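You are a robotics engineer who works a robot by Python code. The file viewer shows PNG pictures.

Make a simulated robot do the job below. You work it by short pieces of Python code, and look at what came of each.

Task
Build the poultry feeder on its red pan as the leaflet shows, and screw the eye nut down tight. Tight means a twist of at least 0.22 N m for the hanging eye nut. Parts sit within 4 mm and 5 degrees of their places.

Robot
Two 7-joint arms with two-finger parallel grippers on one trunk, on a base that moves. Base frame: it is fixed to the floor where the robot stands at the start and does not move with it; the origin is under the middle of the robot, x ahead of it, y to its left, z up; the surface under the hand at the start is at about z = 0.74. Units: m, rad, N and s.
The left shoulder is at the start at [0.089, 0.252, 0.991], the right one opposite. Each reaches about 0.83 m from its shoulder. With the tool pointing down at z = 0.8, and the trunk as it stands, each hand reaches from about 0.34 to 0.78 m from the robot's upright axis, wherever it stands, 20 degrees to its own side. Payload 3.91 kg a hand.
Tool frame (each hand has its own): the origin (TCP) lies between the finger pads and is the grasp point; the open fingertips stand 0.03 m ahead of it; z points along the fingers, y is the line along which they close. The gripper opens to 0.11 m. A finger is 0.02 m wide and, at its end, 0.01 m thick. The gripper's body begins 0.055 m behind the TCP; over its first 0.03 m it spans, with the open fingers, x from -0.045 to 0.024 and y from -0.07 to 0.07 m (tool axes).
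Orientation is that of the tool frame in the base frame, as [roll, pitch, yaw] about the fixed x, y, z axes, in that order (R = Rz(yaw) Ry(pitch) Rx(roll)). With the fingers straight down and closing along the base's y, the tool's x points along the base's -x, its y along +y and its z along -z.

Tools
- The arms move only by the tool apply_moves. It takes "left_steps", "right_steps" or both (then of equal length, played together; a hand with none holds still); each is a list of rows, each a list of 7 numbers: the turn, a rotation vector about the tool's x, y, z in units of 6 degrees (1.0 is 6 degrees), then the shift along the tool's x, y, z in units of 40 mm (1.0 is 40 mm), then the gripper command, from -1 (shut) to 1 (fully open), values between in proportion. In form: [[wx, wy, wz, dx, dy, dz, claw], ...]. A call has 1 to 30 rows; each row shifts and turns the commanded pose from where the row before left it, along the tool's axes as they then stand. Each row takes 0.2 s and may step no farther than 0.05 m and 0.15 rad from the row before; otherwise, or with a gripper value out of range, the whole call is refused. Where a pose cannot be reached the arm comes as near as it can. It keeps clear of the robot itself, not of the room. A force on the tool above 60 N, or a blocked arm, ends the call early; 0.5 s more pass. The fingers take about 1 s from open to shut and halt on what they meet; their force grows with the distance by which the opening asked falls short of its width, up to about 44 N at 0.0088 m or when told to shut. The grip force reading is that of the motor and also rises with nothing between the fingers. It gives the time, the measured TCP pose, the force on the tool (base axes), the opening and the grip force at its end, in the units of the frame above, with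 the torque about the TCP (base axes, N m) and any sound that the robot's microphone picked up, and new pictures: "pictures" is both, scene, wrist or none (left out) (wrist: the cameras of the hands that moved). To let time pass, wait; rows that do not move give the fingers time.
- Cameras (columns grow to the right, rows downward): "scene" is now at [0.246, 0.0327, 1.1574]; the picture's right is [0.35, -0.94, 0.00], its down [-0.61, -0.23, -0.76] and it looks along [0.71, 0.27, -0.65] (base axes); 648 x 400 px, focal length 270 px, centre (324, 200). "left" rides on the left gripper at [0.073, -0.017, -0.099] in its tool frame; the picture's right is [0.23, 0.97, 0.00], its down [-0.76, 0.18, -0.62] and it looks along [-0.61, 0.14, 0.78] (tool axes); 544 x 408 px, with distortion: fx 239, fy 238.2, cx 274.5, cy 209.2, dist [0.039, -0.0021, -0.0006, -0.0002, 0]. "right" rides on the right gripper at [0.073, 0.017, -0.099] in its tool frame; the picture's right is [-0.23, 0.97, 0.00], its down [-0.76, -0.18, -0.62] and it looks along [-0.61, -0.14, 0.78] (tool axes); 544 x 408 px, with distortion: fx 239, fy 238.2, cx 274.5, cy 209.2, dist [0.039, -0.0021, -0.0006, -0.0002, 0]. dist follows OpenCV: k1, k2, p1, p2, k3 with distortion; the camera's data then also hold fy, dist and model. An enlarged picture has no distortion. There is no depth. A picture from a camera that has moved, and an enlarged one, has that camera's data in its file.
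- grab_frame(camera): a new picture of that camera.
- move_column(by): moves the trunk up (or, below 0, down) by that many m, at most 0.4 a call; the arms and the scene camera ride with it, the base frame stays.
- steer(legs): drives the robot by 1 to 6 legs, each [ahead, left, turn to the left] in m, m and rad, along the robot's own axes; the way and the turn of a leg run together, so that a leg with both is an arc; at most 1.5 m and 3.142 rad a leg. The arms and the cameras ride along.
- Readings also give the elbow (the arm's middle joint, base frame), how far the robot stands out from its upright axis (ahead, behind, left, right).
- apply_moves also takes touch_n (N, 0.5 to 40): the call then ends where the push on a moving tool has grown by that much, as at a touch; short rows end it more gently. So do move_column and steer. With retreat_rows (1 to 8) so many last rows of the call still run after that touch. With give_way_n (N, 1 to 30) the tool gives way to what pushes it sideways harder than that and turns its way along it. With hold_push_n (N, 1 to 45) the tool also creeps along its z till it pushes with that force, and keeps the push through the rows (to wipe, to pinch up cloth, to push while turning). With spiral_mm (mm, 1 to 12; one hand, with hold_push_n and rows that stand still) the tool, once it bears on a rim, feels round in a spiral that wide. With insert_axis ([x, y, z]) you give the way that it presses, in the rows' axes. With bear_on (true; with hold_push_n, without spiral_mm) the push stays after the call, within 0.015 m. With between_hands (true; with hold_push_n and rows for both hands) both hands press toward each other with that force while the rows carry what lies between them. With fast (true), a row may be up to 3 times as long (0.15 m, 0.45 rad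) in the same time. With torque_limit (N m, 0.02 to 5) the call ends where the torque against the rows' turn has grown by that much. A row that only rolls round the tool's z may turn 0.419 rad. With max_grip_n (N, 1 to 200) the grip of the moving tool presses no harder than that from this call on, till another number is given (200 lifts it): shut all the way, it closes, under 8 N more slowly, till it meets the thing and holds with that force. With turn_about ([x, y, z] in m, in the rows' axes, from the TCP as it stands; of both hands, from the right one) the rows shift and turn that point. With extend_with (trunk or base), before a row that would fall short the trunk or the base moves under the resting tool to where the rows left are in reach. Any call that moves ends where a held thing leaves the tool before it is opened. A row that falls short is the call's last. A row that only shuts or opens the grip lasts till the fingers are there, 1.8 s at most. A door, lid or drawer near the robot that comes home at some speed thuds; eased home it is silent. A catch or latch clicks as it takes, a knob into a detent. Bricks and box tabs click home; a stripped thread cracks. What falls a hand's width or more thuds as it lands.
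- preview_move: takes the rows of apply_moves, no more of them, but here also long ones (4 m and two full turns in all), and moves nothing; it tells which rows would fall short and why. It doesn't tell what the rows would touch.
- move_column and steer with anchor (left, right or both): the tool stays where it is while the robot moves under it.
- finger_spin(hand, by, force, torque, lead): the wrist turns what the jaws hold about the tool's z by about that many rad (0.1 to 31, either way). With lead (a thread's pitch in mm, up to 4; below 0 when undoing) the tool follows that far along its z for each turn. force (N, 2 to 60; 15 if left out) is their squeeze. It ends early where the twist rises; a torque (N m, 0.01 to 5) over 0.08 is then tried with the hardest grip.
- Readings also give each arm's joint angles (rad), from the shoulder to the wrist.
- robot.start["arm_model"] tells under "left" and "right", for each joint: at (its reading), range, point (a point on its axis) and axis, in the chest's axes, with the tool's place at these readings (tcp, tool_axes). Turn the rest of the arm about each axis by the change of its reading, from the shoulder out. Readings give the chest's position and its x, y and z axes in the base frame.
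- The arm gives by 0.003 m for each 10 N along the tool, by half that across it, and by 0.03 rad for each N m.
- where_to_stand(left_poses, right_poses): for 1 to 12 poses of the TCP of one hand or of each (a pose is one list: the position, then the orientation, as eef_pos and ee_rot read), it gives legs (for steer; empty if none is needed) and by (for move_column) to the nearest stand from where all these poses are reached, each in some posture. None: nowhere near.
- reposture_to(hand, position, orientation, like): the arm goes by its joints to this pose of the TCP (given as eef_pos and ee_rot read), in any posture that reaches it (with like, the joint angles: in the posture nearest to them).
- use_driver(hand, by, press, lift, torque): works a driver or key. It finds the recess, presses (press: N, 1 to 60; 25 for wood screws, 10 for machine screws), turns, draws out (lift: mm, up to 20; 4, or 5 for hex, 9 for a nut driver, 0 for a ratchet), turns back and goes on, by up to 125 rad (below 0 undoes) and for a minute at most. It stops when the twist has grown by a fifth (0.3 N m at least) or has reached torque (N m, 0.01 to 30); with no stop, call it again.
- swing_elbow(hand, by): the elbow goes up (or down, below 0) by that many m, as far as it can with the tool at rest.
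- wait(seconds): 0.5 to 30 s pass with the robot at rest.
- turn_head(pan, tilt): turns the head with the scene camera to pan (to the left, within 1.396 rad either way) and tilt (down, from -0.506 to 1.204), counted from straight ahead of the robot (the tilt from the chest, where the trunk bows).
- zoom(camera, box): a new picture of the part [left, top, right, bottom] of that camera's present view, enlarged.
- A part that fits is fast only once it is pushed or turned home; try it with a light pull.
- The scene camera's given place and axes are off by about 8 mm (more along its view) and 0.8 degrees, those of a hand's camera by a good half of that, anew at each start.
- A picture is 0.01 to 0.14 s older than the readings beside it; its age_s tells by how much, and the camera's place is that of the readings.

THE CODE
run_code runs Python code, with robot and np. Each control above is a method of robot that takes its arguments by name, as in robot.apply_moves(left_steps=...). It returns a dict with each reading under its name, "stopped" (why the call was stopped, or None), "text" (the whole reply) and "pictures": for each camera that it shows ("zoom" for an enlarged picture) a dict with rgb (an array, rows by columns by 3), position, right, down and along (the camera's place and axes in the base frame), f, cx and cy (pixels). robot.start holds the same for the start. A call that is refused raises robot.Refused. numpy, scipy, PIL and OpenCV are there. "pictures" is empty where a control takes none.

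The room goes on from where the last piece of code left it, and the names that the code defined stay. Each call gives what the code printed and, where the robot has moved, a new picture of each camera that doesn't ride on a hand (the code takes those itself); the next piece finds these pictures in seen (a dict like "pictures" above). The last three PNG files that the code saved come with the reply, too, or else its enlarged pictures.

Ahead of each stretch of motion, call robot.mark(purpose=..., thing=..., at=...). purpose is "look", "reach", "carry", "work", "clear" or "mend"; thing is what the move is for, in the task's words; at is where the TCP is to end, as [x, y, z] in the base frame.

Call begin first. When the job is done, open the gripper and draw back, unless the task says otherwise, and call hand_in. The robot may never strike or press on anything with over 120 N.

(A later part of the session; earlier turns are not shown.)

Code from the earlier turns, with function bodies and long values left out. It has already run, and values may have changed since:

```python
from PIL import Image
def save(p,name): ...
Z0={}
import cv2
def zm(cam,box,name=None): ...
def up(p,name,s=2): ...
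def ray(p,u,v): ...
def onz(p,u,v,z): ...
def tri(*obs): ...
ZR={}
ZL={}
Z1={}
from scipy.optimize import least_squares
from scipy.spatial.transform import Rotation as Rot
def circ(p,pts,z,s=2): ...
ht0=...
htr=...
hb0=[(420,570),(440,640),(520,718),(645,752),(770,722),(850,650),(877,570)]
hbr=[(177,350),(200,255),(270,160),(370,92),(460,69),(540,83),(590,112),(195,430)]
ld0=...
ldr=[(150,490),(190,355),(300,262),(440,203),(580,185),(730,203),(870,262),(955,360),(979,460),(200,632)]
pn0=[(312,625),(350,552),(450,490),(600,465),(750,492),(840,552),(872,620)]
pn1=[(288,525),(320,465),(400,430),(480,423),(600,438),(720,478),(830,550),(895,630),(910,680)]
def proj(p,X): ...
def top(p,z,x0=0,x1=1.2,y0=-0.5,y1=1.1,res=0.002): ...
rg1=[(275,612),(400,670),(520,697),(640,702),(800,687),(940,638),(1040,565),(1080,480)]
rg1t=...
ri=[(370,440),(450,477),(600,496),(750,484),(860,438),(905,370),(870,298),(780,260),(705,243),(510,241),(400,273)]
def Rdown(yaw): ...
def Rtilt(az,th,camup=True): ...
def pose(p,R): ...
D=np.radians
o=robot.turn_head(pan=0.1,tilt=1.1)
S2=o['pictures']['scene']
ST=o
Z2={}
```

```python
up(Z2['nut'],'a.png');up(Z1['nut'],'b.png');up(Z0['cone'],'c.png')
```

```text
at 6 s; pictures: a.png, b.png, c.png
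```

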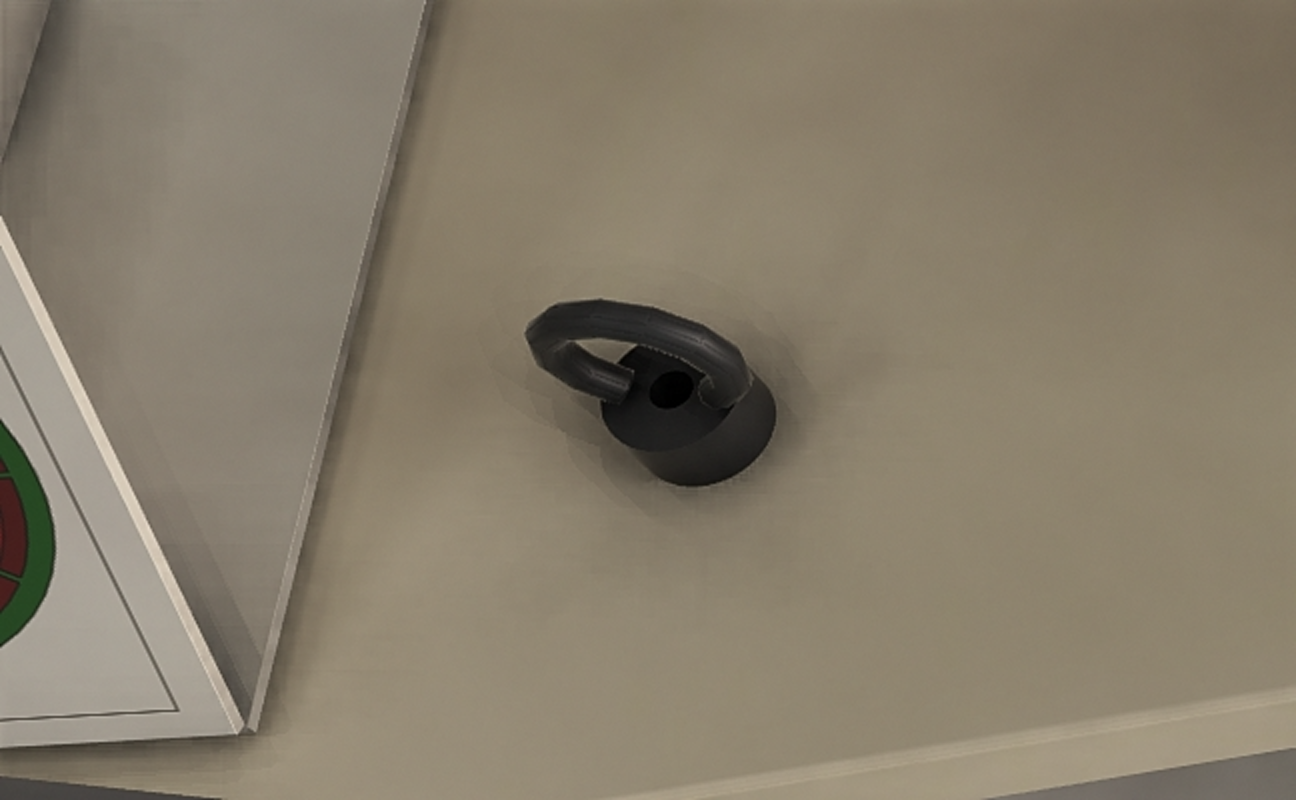

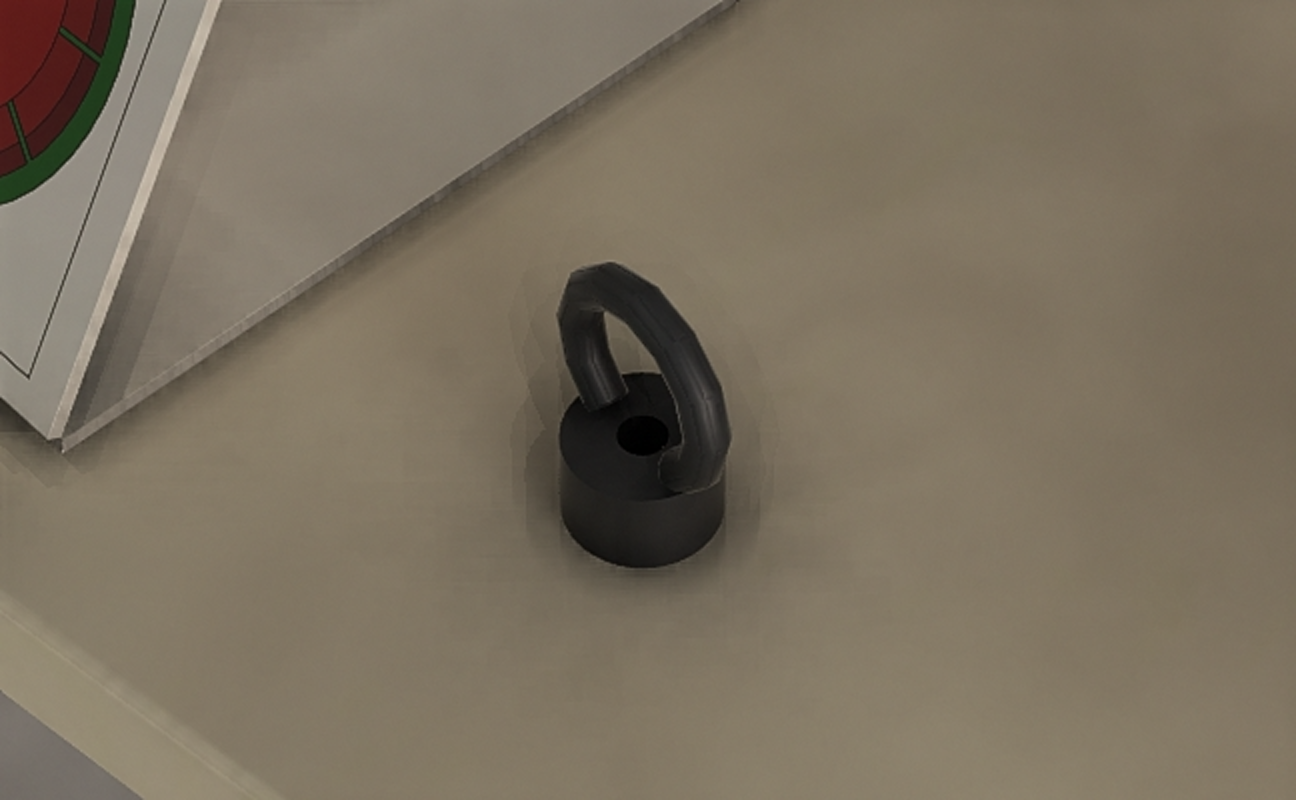

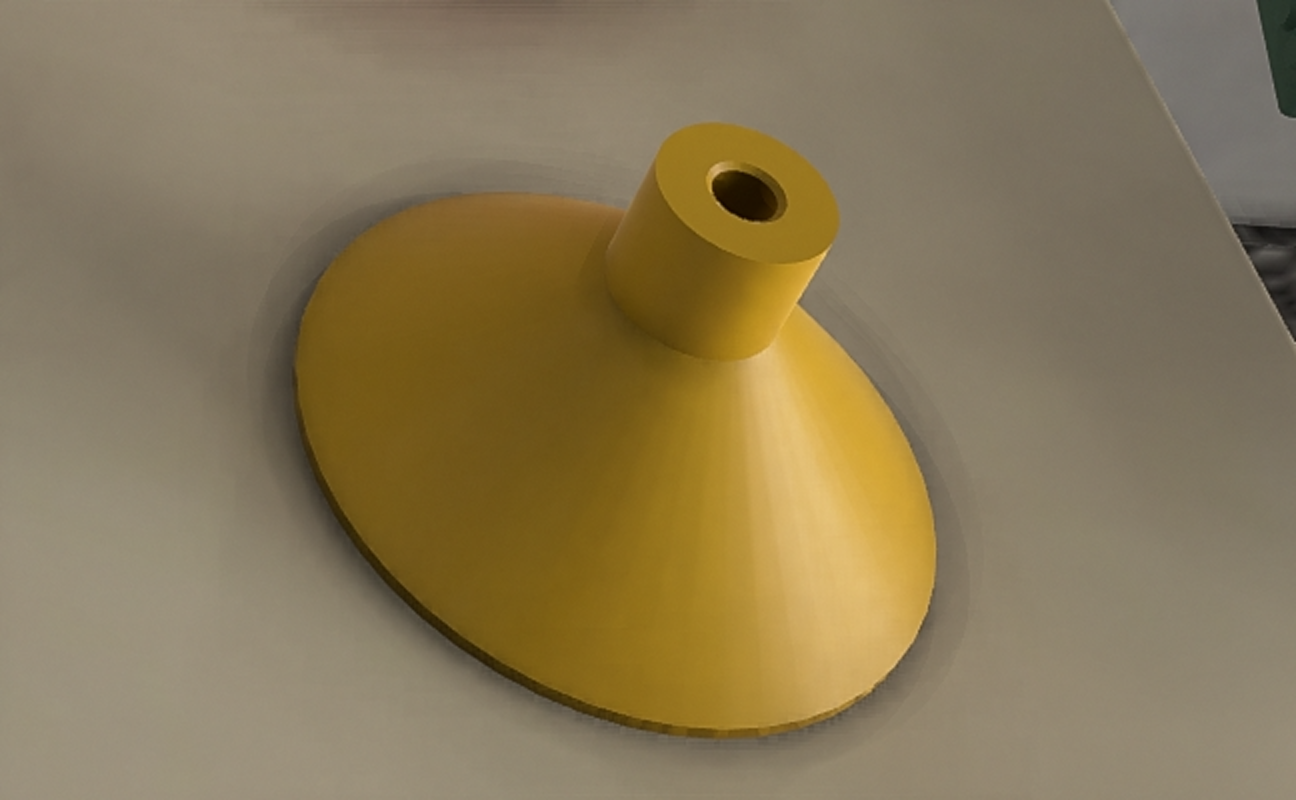

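```python
PAR={}   # name -> value
def setp(**k):
    for a,b in k.items(): PAR[a]=float(b)
for c in('scene','left','right'):
    for i in range(6): PAR['%s%d'%(c,i)]=0.
PRI={}
for c,s,a in(('scene',.005,D(.55)),('left',.003,D(.3)),('right',.003,D(.3))):
    for i in range(3): PRI['%s%d'%(c,i)]=(0,s*(1.6 if i==2 else 1));PRI['%s%d'%(c,i+3)]=(0,a)
def corr(p,cam,P=None):
    P=P or PAR
    e=np.array([P['%s%d'%(cam,i)] for i in range(6)])
    R=np.c_[p['right'],p['down'],p['along']];U,_,V=np.linalg.svd(R);R=U@V
    R2=R@Rot.from_rotvec(e[3:]).as_matrix()
    q=dict(p);q['position']=np.array(p['position'])+R@e[:3];q['right'],q['down'],q['along']=R2.T
    return q
def rays(p,uv):
    uv=np.asarray(uv,float)
    if p.get('dist') is not None:
        K=np.array([[p['f'],0,p['cx']],[0,p['fy'],p['cy']],[0,0,1]])
        xy=cv2.undistortPoints(uv[None],K,np.array(p['dist']))[0]
    else: xy=(uv-[p['cx'],p['cy']])/p['f']
    return xy[:,:1]*p['right']+xy[:,1:]*p['down']+p['along']
OBS=[]
def obs(cam,p,obj,feat,pts,s=2,sig=0.7,kind='c'):
    OBS.append(dict(cam=cam,p=p,obj=obj,feat=feat,uv=np.array(pts,float).reshape(-1,2)/s,sig=sig,kind=kind))
def geo(o,P):
    f=o['feat'];return np.array([P[o['obj']+'_x'],P[o['obj']+'_y'],P.get(o['obj']+'_z',P['tz'])+P.get(f+'_h',0)]),P.get(f+'_r',0)
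def res1(o,P):
    q=corr(o['p'],o['cam'],P);c,r=geo(o,P)
    if o['kind']=='p': return ((proj(q,c)[0]-o['uv'])/o['sig']).ravel()
    d=rays(q,o['uv']);X=q['position']+d*((c[2]-q['position'][2])/d[:,2:]);a=np.arctan2(X[:,1]-c[1],X[:,0]-c[0])
    f=lambda a:proj(q,c+r*np.c_[np.cos(a),np.sin(a),0*a])[0]
    u=f(a);t=f(a+1e-3)-u;t/=np.linalg.norm(t,axis=1)[:,None]
    e=o['uv']-u
    return (e[:,0]*t[:,1]-e[:,1]*t[:,0])/o['sig']
FIX=set()
def solve(verbose=True,free=None,obsl=None):
    ol=obsl if obsl is not None else OBS
    names=[n for n in PAR if n not in FIX] if free is None else free
    def F(x):
        P=dict(PAR);P.update(zip(names,x))
        return np.concatenate([res1(o,P) for o in ol]+[np.array([(P[n]-m)/s for n,(m,s) in PRI.items() if n in names])])
    r=least_squares(F,[PAR[n] for n in names],x_scale=0.001,loss='soft_l1',f_scale=1.5)
    PAR.update(zip(names,map(float,r.x)))
    C=np.linalg.pinv(r.jac.T@r.jac);sd=dict(zip(names,np.sqrt(np.diag(C))))
    if verbose:
        print('; '.join('%s %.4f(%.1f)'%(n,PAR[n],sd[n]*1e3) for n in names))
        print(' | '.join('%s/%s %.1f'%(o['cam'][0],o['feat'],np.sqrt(np.mean(res1(o,PAR)**2))*o['sig']) for o in ol))
    return sd
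setp(tz=.74,cone_x=.57,cone_y=-.086,conetop_h=.065,conetop_r=.013,conenb_h=.043,conenb_r=.013,conebase_h=.002,conebase_r=.05,conebot_r=.05,
 hop_x=.535,hop_y=.158,hoptop_h=.16,hoptop_r=.078,hopfl_h=.01,hopfl_r=.078,hopin_h=.16,hopin_r=.075,
 lid_x=.735,lid_y=-.032,lidrim_h=.01,lidrim_r=.082,lidtop_h=.035,lidtop_r=.015,lidnb_h=.012,lidnb_r=.015,
 pan_x=.77,pan_y=.283,panrim_h=.045,panrim_r=.122,rodtip_h=.25,panfl_h=.003,panfl_r=.1,
 ring_x=.688,ring_y=.695,ringbot_r=.122,ringtop_h=.014,ringtop_r=.122,ringfi_h=.014,ringfi_r=.11,ringio_h=.03,ringio_r=.077,ringii_h=.028,ringii_r=.069,
 nut_x=.41,nut_y=.37,nuttop_h=.016,nuttop_r=.014,nutbot_r=.014)
PRI['tz']=(.74,.01)
s='scene'
obs(s,Z0['cone'],'cone','conetop',[(747,192)],kind='p');obs(s,Z2['cone'],'cone','conetop',[(702.5,225)],kind='p');obs('right',ZR['cone'],'cone','conetop',[(464,698)],kind='p')
obs(s,Z0['cone'],'cone','conetop',[(654,168),(712,122),(790,147),(839,215),(785,264),(700,238)])
obs(s,Z2['cone'],'cone','conetop',[(640,220),(697,174),(765,230),(708,276)])
obs('right',ZR['cone'],'cone','conetop',[(376,692),(458,627),(552,703),(470,769)])
obs(s,Z0['cone'],'cone','conenb',[(607,270),(640,327),(725,361),(765,348)]);obs(s,Z2['cone'],'cone','conenb',[(622,298),(650,336),(686,346),(730,328)])
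obs(s,Z0['cone'],'cone','conebase',[(297,370),(330,268),(410,204),(490,192),(600,204),(936,545),(915,450),(900,660),(820,717),(720,730),(600,710),(480,649),(380,561),(320,465)])
obs(s,Z2['cone'],'cone','conebase',[(425,390),(455,305),(530,245),(610,227),(800,291),(850,352),(870,430),(845,510),(770,576),(670,598),(560,576),(470,508)])
obs('right',ZR['cone'],'cone','conebase',[(199,420),(240,298),(340,215),(480,184),(620,214),(740,308),(799,450),(770,583),(680,668),(580,699),(330,655),(240,560)])
obs(s,Z0['cone'],'cone','conebot',[(720,738),(600,718),(480,659),(380,574)]);obs(s,Z2['cone'],'cone','conebot',[(670,604),(560,583),(470,516)])
obs(s,Z0['hop'],'hop','hoptop',ht0);obs('right',ZR['hop'],'hop','hoptop',htr)
obs(s,Z2['hop'],'hop','hoptop',[(334,298),(370,184),(480,91),(655,48),(800,77),(900,165),(935,262),(900,372),(790,468),(610,512),(470,484),(370,402)])
obs(s,Z2['hop'],'hop','hopin',[(348,298),(655,58),(921,260),(610,499)]);obs(s,Z0['hop'],'hop','hopin',[(366,238),(645,54),(918,232),(645,409)])
obs(s,Z0['hop'],'hop','hopfl',hb0,sig=1.5);obs('right',ZR['hop'],'hop','hopfl',hbr,sig=1.5)
obs(s,Z2['hop'],'hop','hopfl',[(473,630),(510,708),(590,767),(695,787),(810,758),(900,690),(947,575)],sig=1.5)
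obs(s,Z0['lid'],'lid','lidrim',ld0);obs('right',ZR['lid'],'lid','lidrim',ldr)
obs(s,Z2['lid'],'lid','lidrim',[(298,378),(340,255),(450,168),(612,136),(770,164),(900,254),(976,400),(940,522),(830,607),(665,643),(500,614),(370,528)])
obs(s,Z0['lid'],'lid','lidtop',[(688,273)],kind='p');obs(s,Z2['lid'],'lid','lidtop',[(655,267)],kind='p')
obs(s,Z0['lid'],'lid','lidtop',[(610,262),(668,225),(765,287),(708,321)]);obs(s,Z2['lid'],'lid','lidtop',[(591,265),(652,221),(718,270),(657,313)])
obs(s,Z0['lid'],'lid','lidnb',[(584,350),(620,392),(680,409),(725,395)]);obs(s,Z2['lid'],'lid','lidnb',[(583,341),(610,377),(648,387),(690,372)])
obs(s,Z0['pan'],'pan','panrim',pn0);obs(s,Z1['rod'],'pan','panrim',pn1)
obs(s,Z2['pan'],'pan','panrim',[(293,530),(330,421),(430,333),(540,285),(680,265),(800,283),(900,335),(960,405),(978,470),(400,698),(500,734)])
obs(s,Z0['pan'],'pan','rodtip',[(571,65)],kind='p');obs(s,Z1['rod'],'pan','rodtip',[(793,60)],kind='p');obs(s,Z2['rod'],'pan','rodtip',[(583,91)],kind='p')
obs(s,Z2['pan'],'pan','panfl',[(663,577)],kind='p',sig=1)
obs(s,Z2['pan'],'pan','panfl',[(387,610),(420,512),(520,432),(690,392),(820,412),(905,475)],sig=1);obs(s,Z0['pan'],'pan','panfl',[(372,680),(420,611),(500,574),(620,558),(720,576),(790,620)],sig=1)
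obs(s,Z1['ring'],'ring','ringbot',rg1[:-1]);obs(s,Z2['ring'],'ring','ringbot',[(1138,330),(1110,455),(1020,575),(900,677),(760,753),(650,795)])
obs(s,Z1['ring'],'ring','ringtop',rg1t);obs(s,Z2['ring'],'ring','ringtop',[(125,276),(300,156),(500,68),(745,31),(900,54),(1020,116),(1107,270),(1080,405),(980,540),(800,674),(600,763)])
obs(s,Z2['ring'],'ring','ringfi',[(300,177),(560,84),(720,65),(880,86),(1010,168),(1052,290),(1020,420),(880,580),(720,681),(560,731)])
obs(s,Z1['ring'],'ring','ringfi',[(400,594),(620,627),(850,598),(1010,500),(1030,420),(980,340)])
obs(s,Z1['ring'],'ring','ringio',ri);obs(s,Z2['ring'],'ring','ringio',[(300,214),(440,141),(620,104),(750,125),(835,182),(863,270),(840,372),(750,470),(620,545),(480,576)])
obs(s,Z2['ring'],'ring','ringii',[(400,194),(520,151),(620,139),(740,160),(805,212),(824,280),(790,375),(700,461),(580,525),(470,550)],sig=1.5)
obs(s,Z0['nut'],'nut','nuttop',[(620,426)],kind='p',sig=1.5);obs(s,Z1['nut'],'nut','nuttop',[(642.5,435.5)],kind='p');obs(s,Z2['nut'],'nut','nuttop',[(671,390)],kind='p')
obs(s,Z1['nut'],'nut','nuttop',[(559,438),(642,372),(642,500),(585,484)]);obs(s,Z2['nut'],'nut','nuttop',[(601,405),(620,440),(660,451),(710,433)])
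obs('left',ZL['nut'],'nut','nuttop',[(413,343),(460,283),(525,263),(600,291),(650,370),(535,552),(460,524),(590,537)])
obs(s,Z1['nut'],'nut','nutbot',[(562,510),(590,552),(642,568),(700,549),(724,510)]);obs(s,Z2['nut'],'nut','nutbot',[(695,486),(745,468),(776,415),(655,474)])
obs('left',ZL['nut'],'nut','nutbot',[(535,240),(480,254),(600,264),(650,330)],sig=1.5)
sd=solve()
```

```text
scene0 -0.0084(0.6); scene1 -0.0053(0.8); scene2 -0.0087(0.5); scene3 0.0021(0.8); scene4 0.0074(0.5); scene5 -0.0067(0.5); left0 -0.0015(1.8); left1 0.0021(1.9); left2 0.0015(2.5); left3 -0.0018(4.7); left4 0.0003(4.7); left5 0.0003(5.0); right0 0.0018(0.8); right1 0.0017(0.9); right2 0.0002(0.7); right3 0.0004(1.3); right4 0.0058(1.4); right5 0.0030(1.1); tz 0.7404(1.5); cone_x 0.5700(0.8); cone_y -0.0822(0.6); conetop_h 0.0707(1.2); conetop_r 0.0130(0.1); conenb_h 0.0456(1.3); conenb_r 0.0126(0.2); conebase_h 0.0039(1.3); conebase_r 0.0500(0.1); conebot_r 0.0491(0.9); hop_x 0.5338(0.8); hop_y 0.1627(0.6); hoptop_h 0.1623(1.2); hoptop_r 0.0796(0.2); hopfl_h 0.0133(1.7); hopfl_r 0.0780(0.4); hopin_h 0.1624(1.3); hopin_r 0.0759(0.3); lid_x 0.7432(1.3); lid_y -0.0307(0.6); lidrim_h 0.0139(1.3); lidrim_r 0.0837(0.3); lidtop_h 0.0499(1.3); lidtop_r 0.0151(0.1); lidnb_h 0.0261(1.4); lidnb_r 0.0148(0.3); pan_x 0.7771(1.5); pan_y 0.2877(0.9); panrim_h 0.0461(1.3); panrim_r 0.1247(0.4); rodtip_h 0.2713(1.1); panfl_h 0.0042(1.5); panfl_r 0.1050(0.7); ring_x 0.6968(1.3); ring_y 0.7147(1.8); ringbot_r 0.1287(0.8); ringtop_h 0.0143(0.6); ringtop_r 0.1290(0.4); ringfi_h 0.0139(0.6); ringfi_r 0.1165(0.4); ringio_h 0.0297(0.6); ringio_r 0.0806(0.3); ringii_h 0.0291(0.7); ringii_r 0.0701(0.4); nut_x 0.4127(0.5); nut_y 0.3745(0.9); nuttop_h 0.0168(0.4); nuttop_r 0.0140(0.1); nutbot_r 0.0139(0.2)
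s/conetop 0.2 | s/conetop 0.1 | r/conetop 0.6 | s/conetop 0.6 | s/conetop 0.3 | r/conetop 0.6 | s/conenb 0.1 | s/conenb 0.2 | s/conebase 0.7 | s/conebase 0.6 | r/conebase 1.2 | s/conebot 0.5 | s/conebot 0.3 | s/hoptop 0.7 | r/hoptop 1.0 | s/hoptop 0.9 | s/hopin 0.1 | s/hopin 0.2 | s/hopfl 0.6 | r/hopfl 0.5 | s/hopfl 0.9 | s/lidrim 0.8 | r/lidrim 1.1 | s/lidrim 1.4 | s/lidtop 0.2 | s/lidtop 0.1 | s/lidtop 0.6 | s/lidtop 0.2 | s/lidnb 0.5 | s/lidnb 0.4 | s/panrim 1.1 | s/panrim 0.9 | s/panrim 0.4 | s/rodtip 0.4 | s/rodtip 0.2 | s/rodtip 0.2 | s/panfl 0.3 | s/panfl 0.9 | s/panfl 0.5 | s/ringbot 2.5 | s/ringbot 1.1 | s/ringtop 2.6 | s/ringtop 1.4 | s/ringfi 1.6 | s/ringfi 0.8 | s/ringio 1.7 | s/ringio 2.2 | s/ringii 0.4 | s/nuttop 0.6 | s/nuttop 0.3 | s/nuttop 0.6 | s/nuttop 0.2 | s/nuttop 0.2 | l/nuttop 0.5 | s/nutbot 0.4 | s/nutbot 0.3 | l/nutbot 0.9
at 6 s; pictures: none, as the robot has not moved
```

```python
from scipy.interpolate import CubicSpline, PchipInterpolator
from scipy.spatial.transform import Slerp, RotationSpline
def cur(h): return np.array(ST[h+'_eef_pos']),Rot.from_euler('xyz',ST[h+'_ee_rot']).as_matrix()
def g2c(w): return float(np.clip(w/0.055-1,-1,1))
def torows(p,R,poses,grips):
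    rows=[]
    for (p2,R2),g in zip(poses,grips):
        rows.append([*(Rot.from_matrix(R.T@R2).as_rotvec()/D(6)),*(R.T@(p2-p)/0.04),g]);p,R=p2,R2
    return [[float(x) for x in r] for r in rows]
def path(p0,R0,wps,vmax=0.04,wmax=0.13,n=None,ease=(True,True)):
    P=np.array([p0]+[w[0] for w in wps],float);Rs=Rot.from_matrix([R0]+[w[1] for w in wps])
    d=np.maximum(np.linalg.norm(np.diff(P,axis=0),axis=1)/vmax,(Rs[:-1].inv()*Rs[1:]).magnitude()/wmax)
    t=np.r_[0,np.cumsum(np.maximum(d,1e-3))]
    f=PchipInterpolator(t,P) if len(P)>2 else (lambda u:P[0]+np.outer(u/t[-1],P[1]-P[0]))
    sl=Slerp(t,Rs)
    tt=np.linspace(0,t[-1],600);PP=f(tt);RR=sl(tt)
    c=np.r_[0,np.cumsum(np.maximum(np.linalg.norm(np.diff(PP,axis=0),axis=1)/vmax,(RR[:-1].inv()*RR[1:]).magnitude()/wmax)+1e-9)]
    N=n or int(np.ceil(c[-1]+1.0*ease[0]+1.0*ease[1]))
    w=np.ones(N)
    if N>=4:
        if ease[0]: w[0]=.35;w[1]=min(w[1],.75)
        if ease[1]: w[-1]=.3;w[-2]=min(w[-2],.7)
    u=np.interp(np.cumsum(w)/w.sum()*c[-1],c,tt);u=np.clip(u,0,t[-1])
    return list(zip(f(u),sl(u).as_matrix()))
def show(o,hs=('left','right')):
    print('t',o['t'],'stopped:',o['stopped'])
    for h in hs: print(h,o[h+'_eef_pos'],o[h+'_ee_rot'],'F',o[h+'_force'],'T',o[h+'_ft_torque'],'w',o[h+'_grip_width'],'gf',o[h+'_grip_force'],'q',o[h+'_joint angles'],'elb',o[h+'_elbow'])
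    known=('t:','left_','right_','trunk travel','stands out','chest axes','head pan')
    print(' / '.join(l for l in o['text'].split('\n') if not l.startswith(known)))
def go(**k):
    global ST
    o=robot.apply_moves(**k);ST=o
    show(o,[h for h in('left','right') if h+'_steps' in k]);return o
AM=robot.start['arm_model']
def fk(h,q,ch=None):
    m=AM[h];T=np.eye(4);pts=[]
    for i in range(7):
        pts.append((T@np.r_[m['point'][i],1])[:3])
        a=np.array(m['axis'][i]);a/=np.linalg.norm(a);R=Rot.from_rotvec(a*(q[i]-m['at'][i])).as_matrix();pt=np.array(m['point'][i])
        A=np.eye(4);A[:3,:3]=R;A[:3,3]=pt-R@pt;T=T@A
    p=(T@np.r_[m['tcp'],1])[:3];R=T[:3,:3]@np.array(m['tool_axes']).T
    cp,cR=ch if ch is not None else (np.array(ST['chest position']),np.array(ST['chest axes']).T)
    return cp+cR@p,cR@R,cp+np.array(pts)@cR.T
for h in('left','right'):
    p,R,pts=fk(h,ST[h+'_joint angles']);print(p,cur(h)[0],np.abs(R-cur(h)[1]).max(),pts[3])
def ik(h,p,R,q0,ch=None,wn=0.01):
    lo,hi=np.array(AM[h]['range']).T
    def F(q):
        a,b,_=fk(h,q,ch);return np.r_[(a-p)*5,Rot.from_matrix(b.T@R).as_rotvec(),wn*(q-q0)]
    r=least_squares(F,np.clip(q0,lo+1e-3,hi-1e-3),bounds=(lo,hi));return r.x,np.linalg.norm(r.fun[:3])/5,np.linalg.norm(r.fun[3:6])
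TH=D(60);Rc=Rtilt(D(40),TH)
CONE=np.array([PAR['cone_x'],PAR['cone_y'],PAR['tz']+0.0625])
pg=CONE-0.014*Rc[:,2]
p0,R0=cur('right')
pre=pg-0.085*Rc[:,2]+[0,0,0.02]
PL=path(p0,R0,[(pre,Rc)],wmax=0.135)
rows=torows(p0,R0,PL,np.linspace(1,g2c(.06),len(PL)));print(len(rows))
o=robot.preview_move(right_steps=rows);print(o['text'])
q=np.array(ST['right_joint angles'])
def campic(h,p,R):
    b=robot.start['pictures'][h];p0=np.array(robot.start[h+'_eef_pos']);R0=Rot.from_euler('xyz',robot.start[h+'_ee_rot']).as_matrix();M=R@R0.T
    c={k:v for k,v in b.items() if k!='rgb'};c['position']=p+M@(b['position']-p0)
    for k in('right','down','along'):c[k]=M@b[k]
    return c
for i,(p,R) in enumerate(PL):
    q,e1,e2=ik('right',p,R,q);print(i,p.round(3),q.round(2),round(e1,4),round(e2,3),fk('right',q)[2][3].round(2),proj(campic('right',p,R),[[.24,0,.68],[.3,0,.25],CONE])[0].round(0).ravel())
```

```text
[0.41488321 0.41034108 1.2198157 ] [0.4157 0.4095 1.2183] 0.00218970500816781 [0.12448187 0.51323939 1.3845411 ]
[ 0.43144269 -0.00243102  1.22417347] [ 0.4325 -0.0014  1.223 ] 0.0013103865799534314 [ 0.37012316 -0.2722083   1.27769595]
21
every row is in reach
0 [ 0.434 -0.004  1.217] [ 2.14  0.16 -1.17  1.52 -1.35  1.99 -1.65] 0.0 0.0 [ 0.37 -0.28  1.27] [240. -64. 259.  -0. 253. 151.]
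1 [ 0.437 -0.009  1.203] [ 2.1   0.2  -1.16  1.56 -1.36  1.94 -1.57] 0.0 0.0 [ 0.37 -0.29  1.26] [221. -51. 245.  11. 253. 160.]
2 [ 0.44  -0.016  1.184] [ 2.05  0.26 -1.16  1.62 -1.37  1.87 -1.47] 0.0 0.0 [ 0.37 -0.31  1.24] [198. -32. 229.  28. 255. 170.]
3 [ 0.444 -0.023  1.166] [ 1.99  0.32 -1.15  1.67 -1.39  1.8  -1.38] 0.0 0.0 [ 0.37 -0.33  1.22] [178. -12. 215.  45. 257. 180.]
4 [ 0.448 -0.031  1.148] [ 1.93  0.38 -1.14  1.73 -1.41  1.73 -1.29] 0.0 0.0 [ 0.37 -0.35  1.2 ] [160.  10. 203.  64. 261. 189.]
5 [ 0.452 -0.038  1.129] [ 1.87  0.44 -1.13  1.78 -1.44  1.65 -1.2 ] 0.0 0.0 [ 0.36 -0.37  1.18] [144.  32. 194.  82. 266. 196.]
6 [ 0.455 -0.045  1.111] [ 1.81  0.5  -1.12  1.83 -1.48  1.57 -1.11] 0.0 0.0 [ 0.35 -0.39  1.16] [131.  54. 186. 101. 272. 202.]
7 [ 0.459 -0.052  1.093] [ 1.74  0.55 -1.11  1.88 -1.52  1.49 -1.03] 0.0 0.0 [ 0.34 -0.4   1.15] [119.  77. 181. 120. 279. 207.]
8 [ 0.463 -0.059  1.074] [ 1.68  0.61 -1.11  1.92 -1.56  1.4  -0.95] 0.0 0.0 [ 0.33 -0.42  1.13] [109. 100. 177. 138. 285. 210.]
9 [ 0.467 -0.066  1.056] [ 1.61  0.66 -1.1   1.96 -1.61  1.31 -0.86] 0.0 0.0 [ 0.32 -0.43  1.11] [101. 124. 176. 157. 292. 212.]
10 [ 0.47  -0.073  1.038] [ 1.54  0.71 -1.09  1.99 -1.67  1.22 -0.77] 0.0 0.0 [ 0.3  -0.45  1.1 ] [ 94. 148. 175. 175. 299. 212.]
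11 [ 0.474 -0.08   1.019] [ 1.47  0.75 -1.08  2.02 -1.74  1.13 -0.68] 0.0 0.0 [ 0.29 -0.46  1.08] [ 89. 172. 177. 193. 305. 210.]
12 [ 0.478 -0.088  1.001] [ 1.39  0.79 -1.07  2.04 -1.81  1.04 -0.58] 0.0 0.0 [ 0.27 -0.47  1.07] [ 86. 196. 180. 210. 310. 206.]
13 [ 0.482 -0.095  0.983] [ 1.31  0.81 -1.06  2.05 -1.89  0.96 -0.48] 0.0 0.0 [ 0.26 -0.48  1.06] [ 83. 221. 184. 227. 314. 200.]
14 [ 0.486 -0.102  0.964] [ 1.23  0.83 -1.04  2.06 -1.99  0.87 -0.36] 0.0 0.0 [ 0.24 -0.48  1.04] [ 82. 246. 190. 244. 315. 193.]
15 [ 0.489 -0.109  0.946] [ 1.14  0.84 -1.01  2.06 -2.1   0.8  -0.24] 0.0 0.0 [ 0.23 -0.48  1.03] [ 81. 273. 197. 260. 314. 185.]
16 [ 0.493 -0.116  0.928] [ 1.04  0.84 -0.97  2.05 -2.22  0.75 -0.11] 0.0 0.0 [ 0.21 -0.48  1.01] [ 82. 300. 206. 275. 310. 176.]
17 [ 0.497 -0.123  0.909] [ 0.94  0.82 -0.92  2.04 -2.34  0.7   0.02] 0.0 0.0 [ 0.2  -0.48  1.  ] [ 84. 329. 216. 290. 303. 166.]
18 [ 0.501 -0.13   0.891] [ 0.83  0.79 -0.85  2.02 -2.47  0.67  0.14] 0.0 0.0 [ 0.18 -0.47  0.98] [ 87. 360. 227. 305. 292. 157.]
19 [ 0.503 -0.135  0.878] [ 0.75  0.75 -0.8   2.   -2.55  0.66  0.22] 0.0 0.0 [ 0.17 -0.46  0.96] [ 90. 383. 236. 315. 282. 151.]
20 [ 0.504 -0.137  0.872] [ 0.72  0.74 -0.77  1.99 -2.59  0.65  0.25] 0.0 0.0 [ 0.16 -0.46  0.95] [ 91. 393. 240. 319. 277. 149.]
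at 6 s; pictures: scene
```

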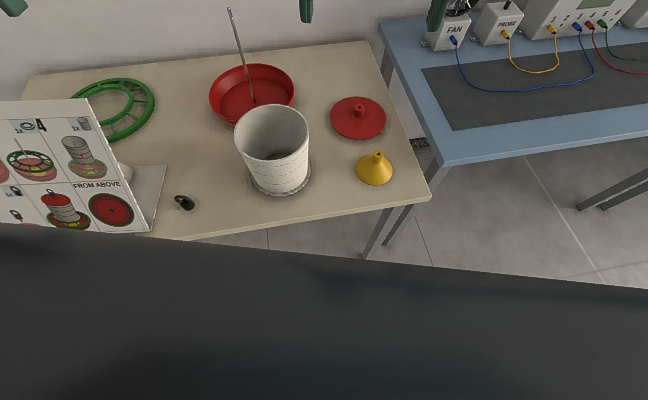

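```python
robot.mark(purpose='reach',thing='yellow cone',at=pg.tolist())
P1=path(p0,R0,[PL[10]],wmax=0.14)
o=go(right_steps=torows(p0,R0,P1,np.linspace(1,g2c(.085),len(P1))),pictures='wrist')
print(PL[10][0],Rot.from_matrix(cur('right')[1].T@PL[10][1]).as_rotvec())
R3=robot.grab_frame(camera='right')['pictures']['right'];up(R3,'a.png')
```

```text
t 9.1 stopped: None
right [0.4701, -0.0755, 1.037] [2.705, -0.527, 2.069] F [0.3, 0.8, 0.5] T [-0.04, 0.0, -0.05] w 0.0853 gf 0.1 q [1.716, 0.764, -1.326, 1.99, -1.587, 1.056, -0.768] elb [0.3035, -0.4591, 1.1456]
right joints allow a turn about the tool's z of: [3.665, -2.094] / robot x, y, heading: [-0.0014, 0.0007, 0.0] / chest position: [0.028, 0.0002, 1.2002]
[ 0.47047356 -0.07328968  1.03763049] [ 0.00716384 -0.00258037 -0.00033409]
at 9 s; pictures: scene, a.png
```

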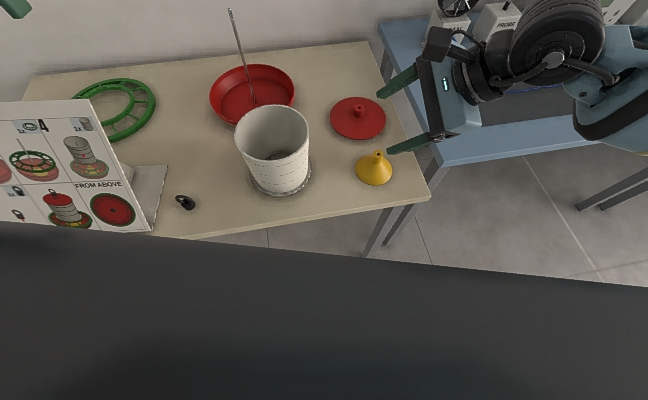

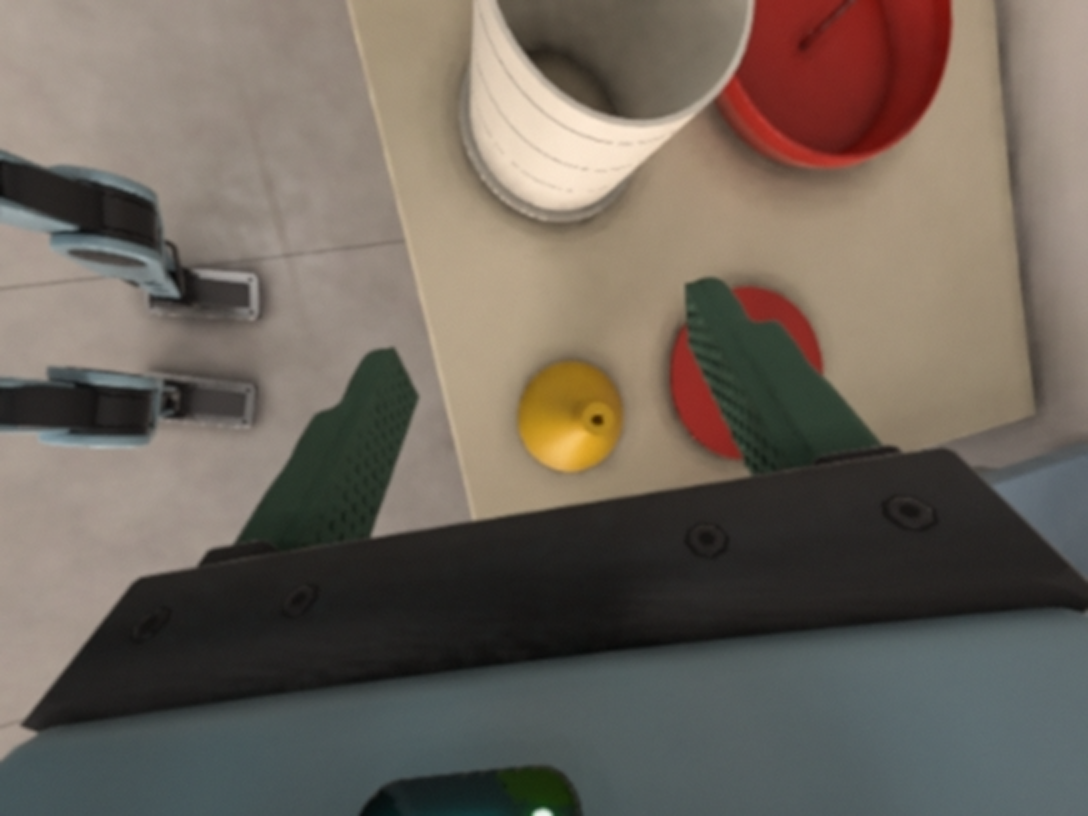

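```python
c=corr(R3,'right')
print('toe',onz(c,129,147,.03),'knee',[onz(c,80,110,z).round(3) for z in(.35,.45,.55)],'edge',[onz(c,0,v,.74).round(3) for v in(90,150,200)],[onz(c,0,90,z).round(3) for z in(.55,.65)])
print('table edge',onz(c,348/2,0,.74),onz(c,472/2,518/2,.74),'back',onz(c,1000/2,20/2,.74),onz(c,1035/2,415/2,.74))
Z3={}
Z3['cone']=zm('right',[240,172,332,241]);Z3['pan']=zm('right',[350,0,490,105]);Z3['hop']=zm('right',[220,0,390,127])
for k,n in zip(Z3,'abc'):up(Z3[k],n+'.png')
```

```text
toe [0.09746158 0.1182726  0.03      ] knee [array([0.074, 0.149, 0.35 ]), array([0.12 , 0.122, 0.45 ]), array([0.166, 0.094, 0.55 ])] edge [array([0.166, 0.051, 0.74 ]), array([ 0.167, -0.027,  0.74 ]), array([ 0.168, -0.094,  0.74 ])] [array([0.04 , 0.108, 0.55 ]), array([0.106, 0.078, 0.65 ])]
table edge [0.36970586 0.22731818 0.74      ] [ 0.48691266 -0.17576046  0.74      ] back [1.01701392 0.36912882 0.74      ] [ 1.13206956 -0.04752625  0.74      ]
at 9 s; pictures: a.png, b.png, c.png
```

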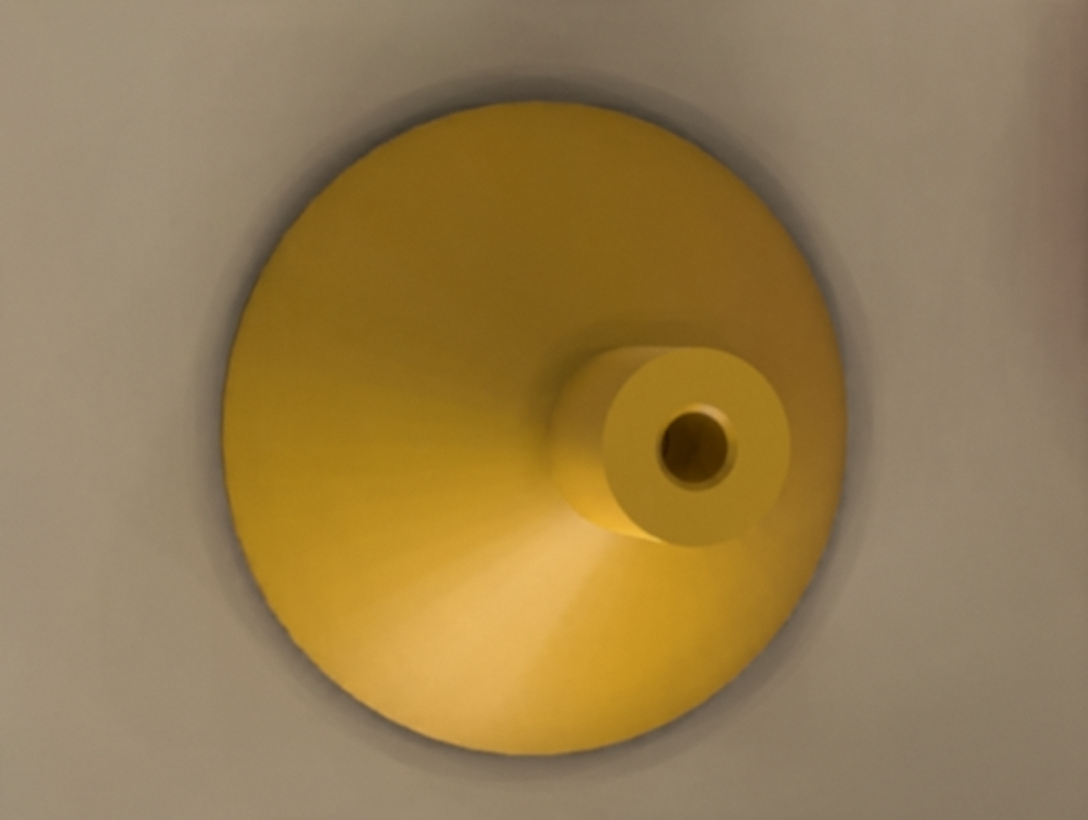

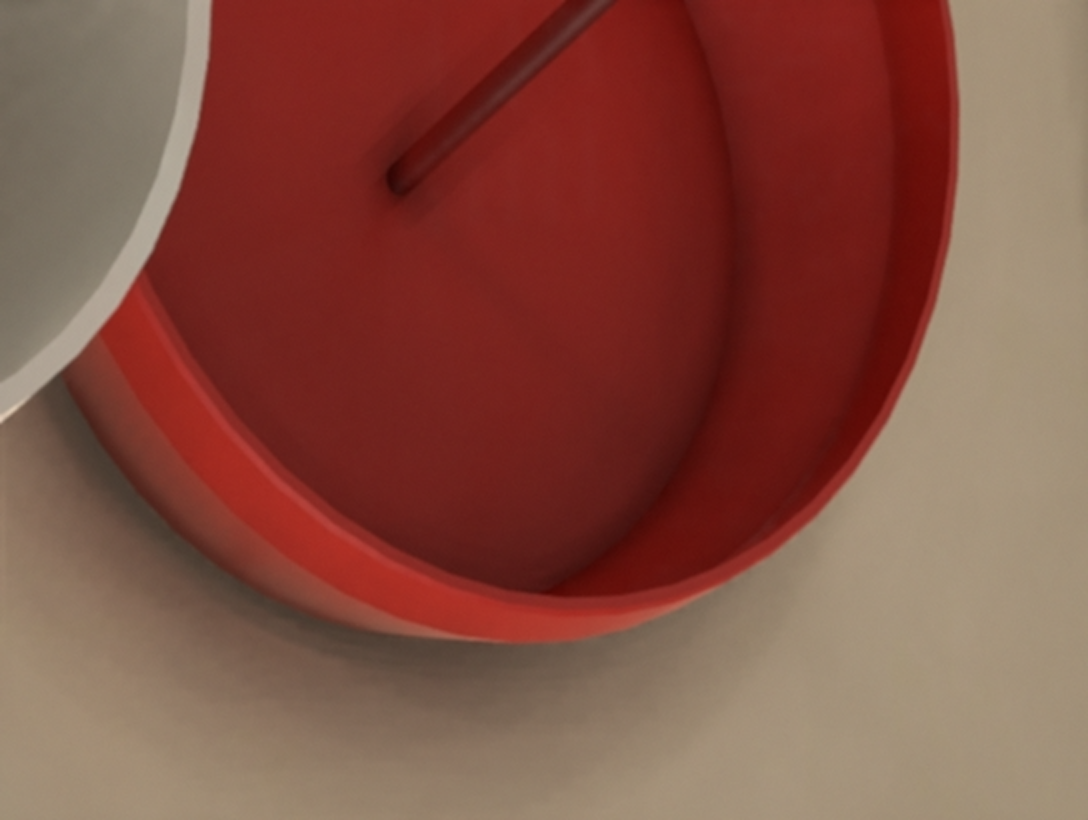

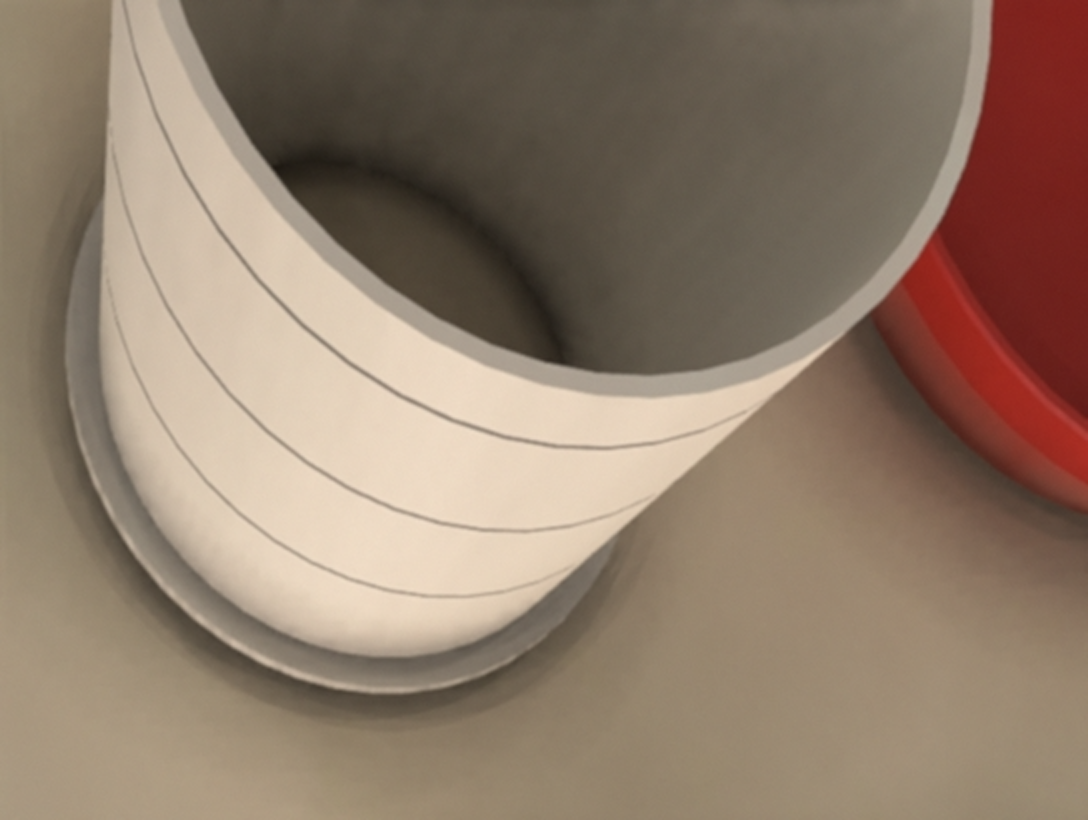

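```python
from scipy.ndimage import map_coordinates, gaussian_filter
def snap(p,cam,obj,feat,angs,win=2.0,thr=2.5):
    o=dict(obj=obj,feat=feat);c,r=geo(o,PAR);q=corr(p,cam)
    f=lambda a:proj(q,c+r*np.c_[np.cos(a),np.sin(a),0*a])[0]
    u=f(angs);t=f(angs+1e-3)-u;t/=np.linalg.norm(t,axis=1)[:,None];n=np.c_[t[:,1],-t[:,0]]
    im=p['rgb'].astype(float);H,W=im.shape[:2];ss=np.arange(-win-1,win+1.01,0.25);out=[]
    for ui,ti,ni in zip(u,t,n):
        if not(5<ui[0]<W-5 and 5<ui[1]<H-5):continue
        X=ui[None,None]+ss[:,None,None]*ni+np.arange(-2,2.1,1)[None,:,None]*ti-.5
        pr=np.stack([map_coordinates(im[...,k],[X[...,1],X[...,0]],order=1).mean(1) for k in range(3)],1)
        g=np.linalg.norm(pr[6:]-pr[:-6],axis=1)/1.5;g=gaussian_filter(g,1);sm=ss[3:-3];i=g.argmax()
        if g[i]>thr and 1<i<len(g)-2:
            w=np.clip(g-0.7*g[i],0,None);out.append(ui+ni*(w@sm/w.sum()))
    return np.array(out)
def resnap(o,win=2.5):
    if o['kind']!='c' or o.get('snapped'):return
    q=corr(o['p'],o['cam']);c,r=geo(o,PAR);d=rays(q,o['uv']);X=q['position']+d*((c[2]-q['position'][2])/d[:,2:]);a=np.arctan2(X[:,1]-c[1],X[:,0]-c[0])
    uv=snap(o['p'],o['cam'],o['obj'],o['feat'],np.r_[a-.05,a+.05],win)
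    if len(uv)>=len(a): o['uv']=uv;o['snapped']=True;o['sig']=max(.6,o['sig']*.8)
obs('right',Z3['cone'],'cone','conetop',[(697,447)],kind='p')
obs('right',Z3['cone'],'cone','conetop',[(603,447),(697,347),(791,447),(697,547)])
obs('right',Z3['cone'],'cone','conebase',[(223,430),(300,212),(540,100),(760,200),(848,430),(760,654),(530,756),(310,657)])
obs('right',Z3['pan'],'pan','panrim',[(948,20),(959,130),(940,290),(870,450),(750,568),(600,607),(450,587),(300,505),(190,380)])
obs('right',Z3['pan'],'pan','panfl',[(399,181)],kind='p',sig=1)
obs('right',Z3['hop'],'hop','hoptop',[(165,20),(220,140),(320,260),(470,357),(640,397),(800,362),(900,280),(970,150),(992,20)])
obs('right',Z3['hop'],'hop','hopfl',[(66,350),(90,470),(170,598),(290,676),(400,695),(510,665),(590,595)],sig=1.5)
solve(False)
for o in OBS: resnap(o)
sd=solve()
```

```text
scene0 -0.0077(0.2); scene1 -0.0049(0.3); scene2 -0.0084(0.2); scene3 0.0034(0.4); scene4 0.0064(0.3); scene5 -0.0066(0.2); left0 -0.0011(1.6); left1 0.0020(1.5); left2 0.0030(1.9); left3 -0.0025(4.4); left4 0.0012(4.6); left5 0.0009(5.0); right0 0.0002(0.2); right1 0.0018(0.2); right2 0.0004(0.3); right3 0.0001(0.5); right4 0.0100(0.5); right5 0.0059(0.5); tz 0.7395(0.7); cone_x 0.5705(0.3); cone_y -0.0820(0.1); conetop_h 0.0717(0.8); conetop_r 0.0129(0.0); conenb_h 0.0468(0.8); conenb_r 0.0128(0.1); conebase_h 0.0048(0.8); conebase_r 0.0499(0.1); conebot_r 0.0485(0.5); hop_x 0.5347(0.3); hop_y 0.1629(0.3); hoptop_h 0.1625(0.8); hoptop_r 0.0800(0.1); hopfl_h 0.0130(1.0); hopfl_r 0.0781(0.2); hopin_h 0.1624(0.8); hopin_r 0.0760(0.1); lid_x 0.7461(0.6); lid_y -0.0307(0.2); lidrim_h 0.0129(0.8); lidrim_r 0.0839(0.1); lidtop_h 0.0490(0.8); lidtop_r 0.0151(0.1); lidnb_h 0.0246(0.8); lidnb_r 0.0148(0.1); pan_x 0.7772(0.7); pan_y 0.2876(0.4); panrim_h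 0.0480(0.7); panrim_r 0.1245(0.2); rodtip_h 0.2728(0.7); panfl_h 0.0057(0.8); panfl_r 0.1052(0.3); ring_x 0.6983(0.8); ring_y 0.7176(1.1); ringbot_r 0.1304(0.4); ringtop_h 0.0141(0.3); ringtop_r 0.1305(0.2); ringfi_h 0.0141(0.3); ringfi_r 0.1169(0.2); ringio_h 0.0310(0.3); ringio_r 0.0812(0.2); ringii_h 0.0294(0.3); ringii_r 0.0707(0.2); nut_x 0.4136(0.3); nut_y 0.3755(0.5); nuttop_h 0.0168(0.2); nuttop_r 0.0140(0.1); nutbot_r 0.0141(0.1)
s/conetop 0.1 | s/conetop 0.1 | r/conetop 0.7 | s/conetop 0.5 | s/conetop 0.1 | r/conetop 0.4 | s/conenb 0.5 | s/conenb 0.2 | s/conebase 0.2 | s/conebase 0.3 | r/conebase 0.3 | s/conebot 0.4 | s/conebot 1.2 | s/hoptop 0.2 | r/hoptop 0.5 | s/hoptop 0.4 | s/hopin 0.1 | s/hopin 0.1 | s/hopfl 0.2 | r/hopfl 0.3 | s/hopfl 0.2 | s/lidrim 0.4 | r/lidrim 0.4 | s/lidrim 0.3 | s/lidtop 0.2 | s/lidtop 0.1 | s/lidtop 0.3 | s/lidtop 0.3 | s/lidnb 0.4 | s/lidnb 0.1 | s/panrim 0.2 | s/panrim 0.2 | s/panrim 0.5 | s/rodtip 0.3 | s/rodtip 0.6 | s/rodtip 0.4 | s/panfl 0.7 | s/panfl 0.3 | s/panfl 0.4 | s/ringbot 0.1 | s/ringbot 0.1 | s/ringtop 0.1 | s/ringtop 0.1 | s/ringfi 0.3 | s/ringfi 0.1 | s/ringio 0.3 | s/ringio 3.2 | s/ringii 0.4 | s/nuttop 0.6 | s/nuttop 0.1 | s/nuttop 0.3 | s/nuttop 0.1 | s/nuttop 0.2 | l/nuttop 0.1 | s/nutbot 0.1 | s/nutbot 0.2 | l/nutbot 0.9 | r/conetop 0.5 | r/conetop 0.4 | r/conebase 0.3 | r/panrim 0.8 | r/panfl 0.5 | r/hoptop 0.4 | r/hopfl 0.5
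at 9 s; pictures: none, as the robot has not moved
```

```python
CONE=np.array([PAR['cone_x'],PAR['cone_y'],0.803]);pg=CONE-0.014*Rc[:,2]
p0,R0=cur('right')
robot.mark(purpose='reach',thing='yellow cone',at=pg.tolist())
P1=path(p0,R0,[(pg-0.06*Rc[:,2]+[0,0,0.022],Rc),(pg-0.02*Rc[:,2]+[0,0,0.003],Rc),(pg,Rc)],vmax=0.03)
rows=torows(p0,R0,P1,np.interp(np.arange(len(P1)),[0,8],[g2c(.085),g2c(.055)]))
print(robot.preview_move(right_steps=rows)['text'])
o=go(right_steps=rows)
print(pg,Rot.from_matrix(cur('right')[1].T@Rc).as_rotvec())
R4=robot.grab_frame(camera='right')['pictures']['right']
def overlay(p,cam,feats,name,s=2,extra=None):
    im=cv2.resize(p['rgb'],None,fx=s,fy=s,interpolation=cv2.INTER_CUBIC);q=corr(p,cam);a=np.linspace(0,2*np.pi,72,endpoint=False)
    for ob,f in feats:
        c,r=geo(dict(obj=ob,feat=f),PAR);u,z=proj(q,c+r*np.c_[np.cos(a),np.sin(a),0*a])
        for x in u[z>0]*s-.5:
            if abs(x).max()<5000: cv2.circle(im,(int(round(x[0])),int(round(x[1]))),1,(0,255,255),-1)
    if extra is not None:
        for x in proj(q,extra)[0]*s-.5: cv2.circle(im,(int(round(x[0])),int(round(x[1]))),2,(255,0,255),-1)
    Image.fromarray(im).save(name)
p,R=cur('right');w=ST['right_grip_width']/2
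overlay(R4,'right',[('cone','conetop'),('cone','conebase'),('lid','lidrim'),('lid','lidtop')],'a.png',extra=p+np.array([[x,y,.03] for x in(-.01,.01) for y in(-w,w)])@R.T)
```

```text
every row is in reach
t 12.2 stopped: None
right [0.5608, -0.0899, 0.8103] [3.136, -1.045, 0.709] F [0.1, 0.5, 0.0] T [0.01, 0.0, 0.01] w 0.055 gf 0.0 q [0.946, 0.581, -1.063, 1.618, -2.679, 0.454, 0.372] elb [0.2232, -0.4152, 0.9561]
right joints allow a turn about the tool's z of: [3.142, -3.665] / robot x, y, heading: [-0.0014, 0.0007, 0.0] / chest position: [0.0283, 0.0002, 1.1997]
[ 0.56118441 -0.08983664  0.81      ] [-0.00381361  0.00218229  0.0054506 ]
at 12 s; pictures: scene, a.png
```

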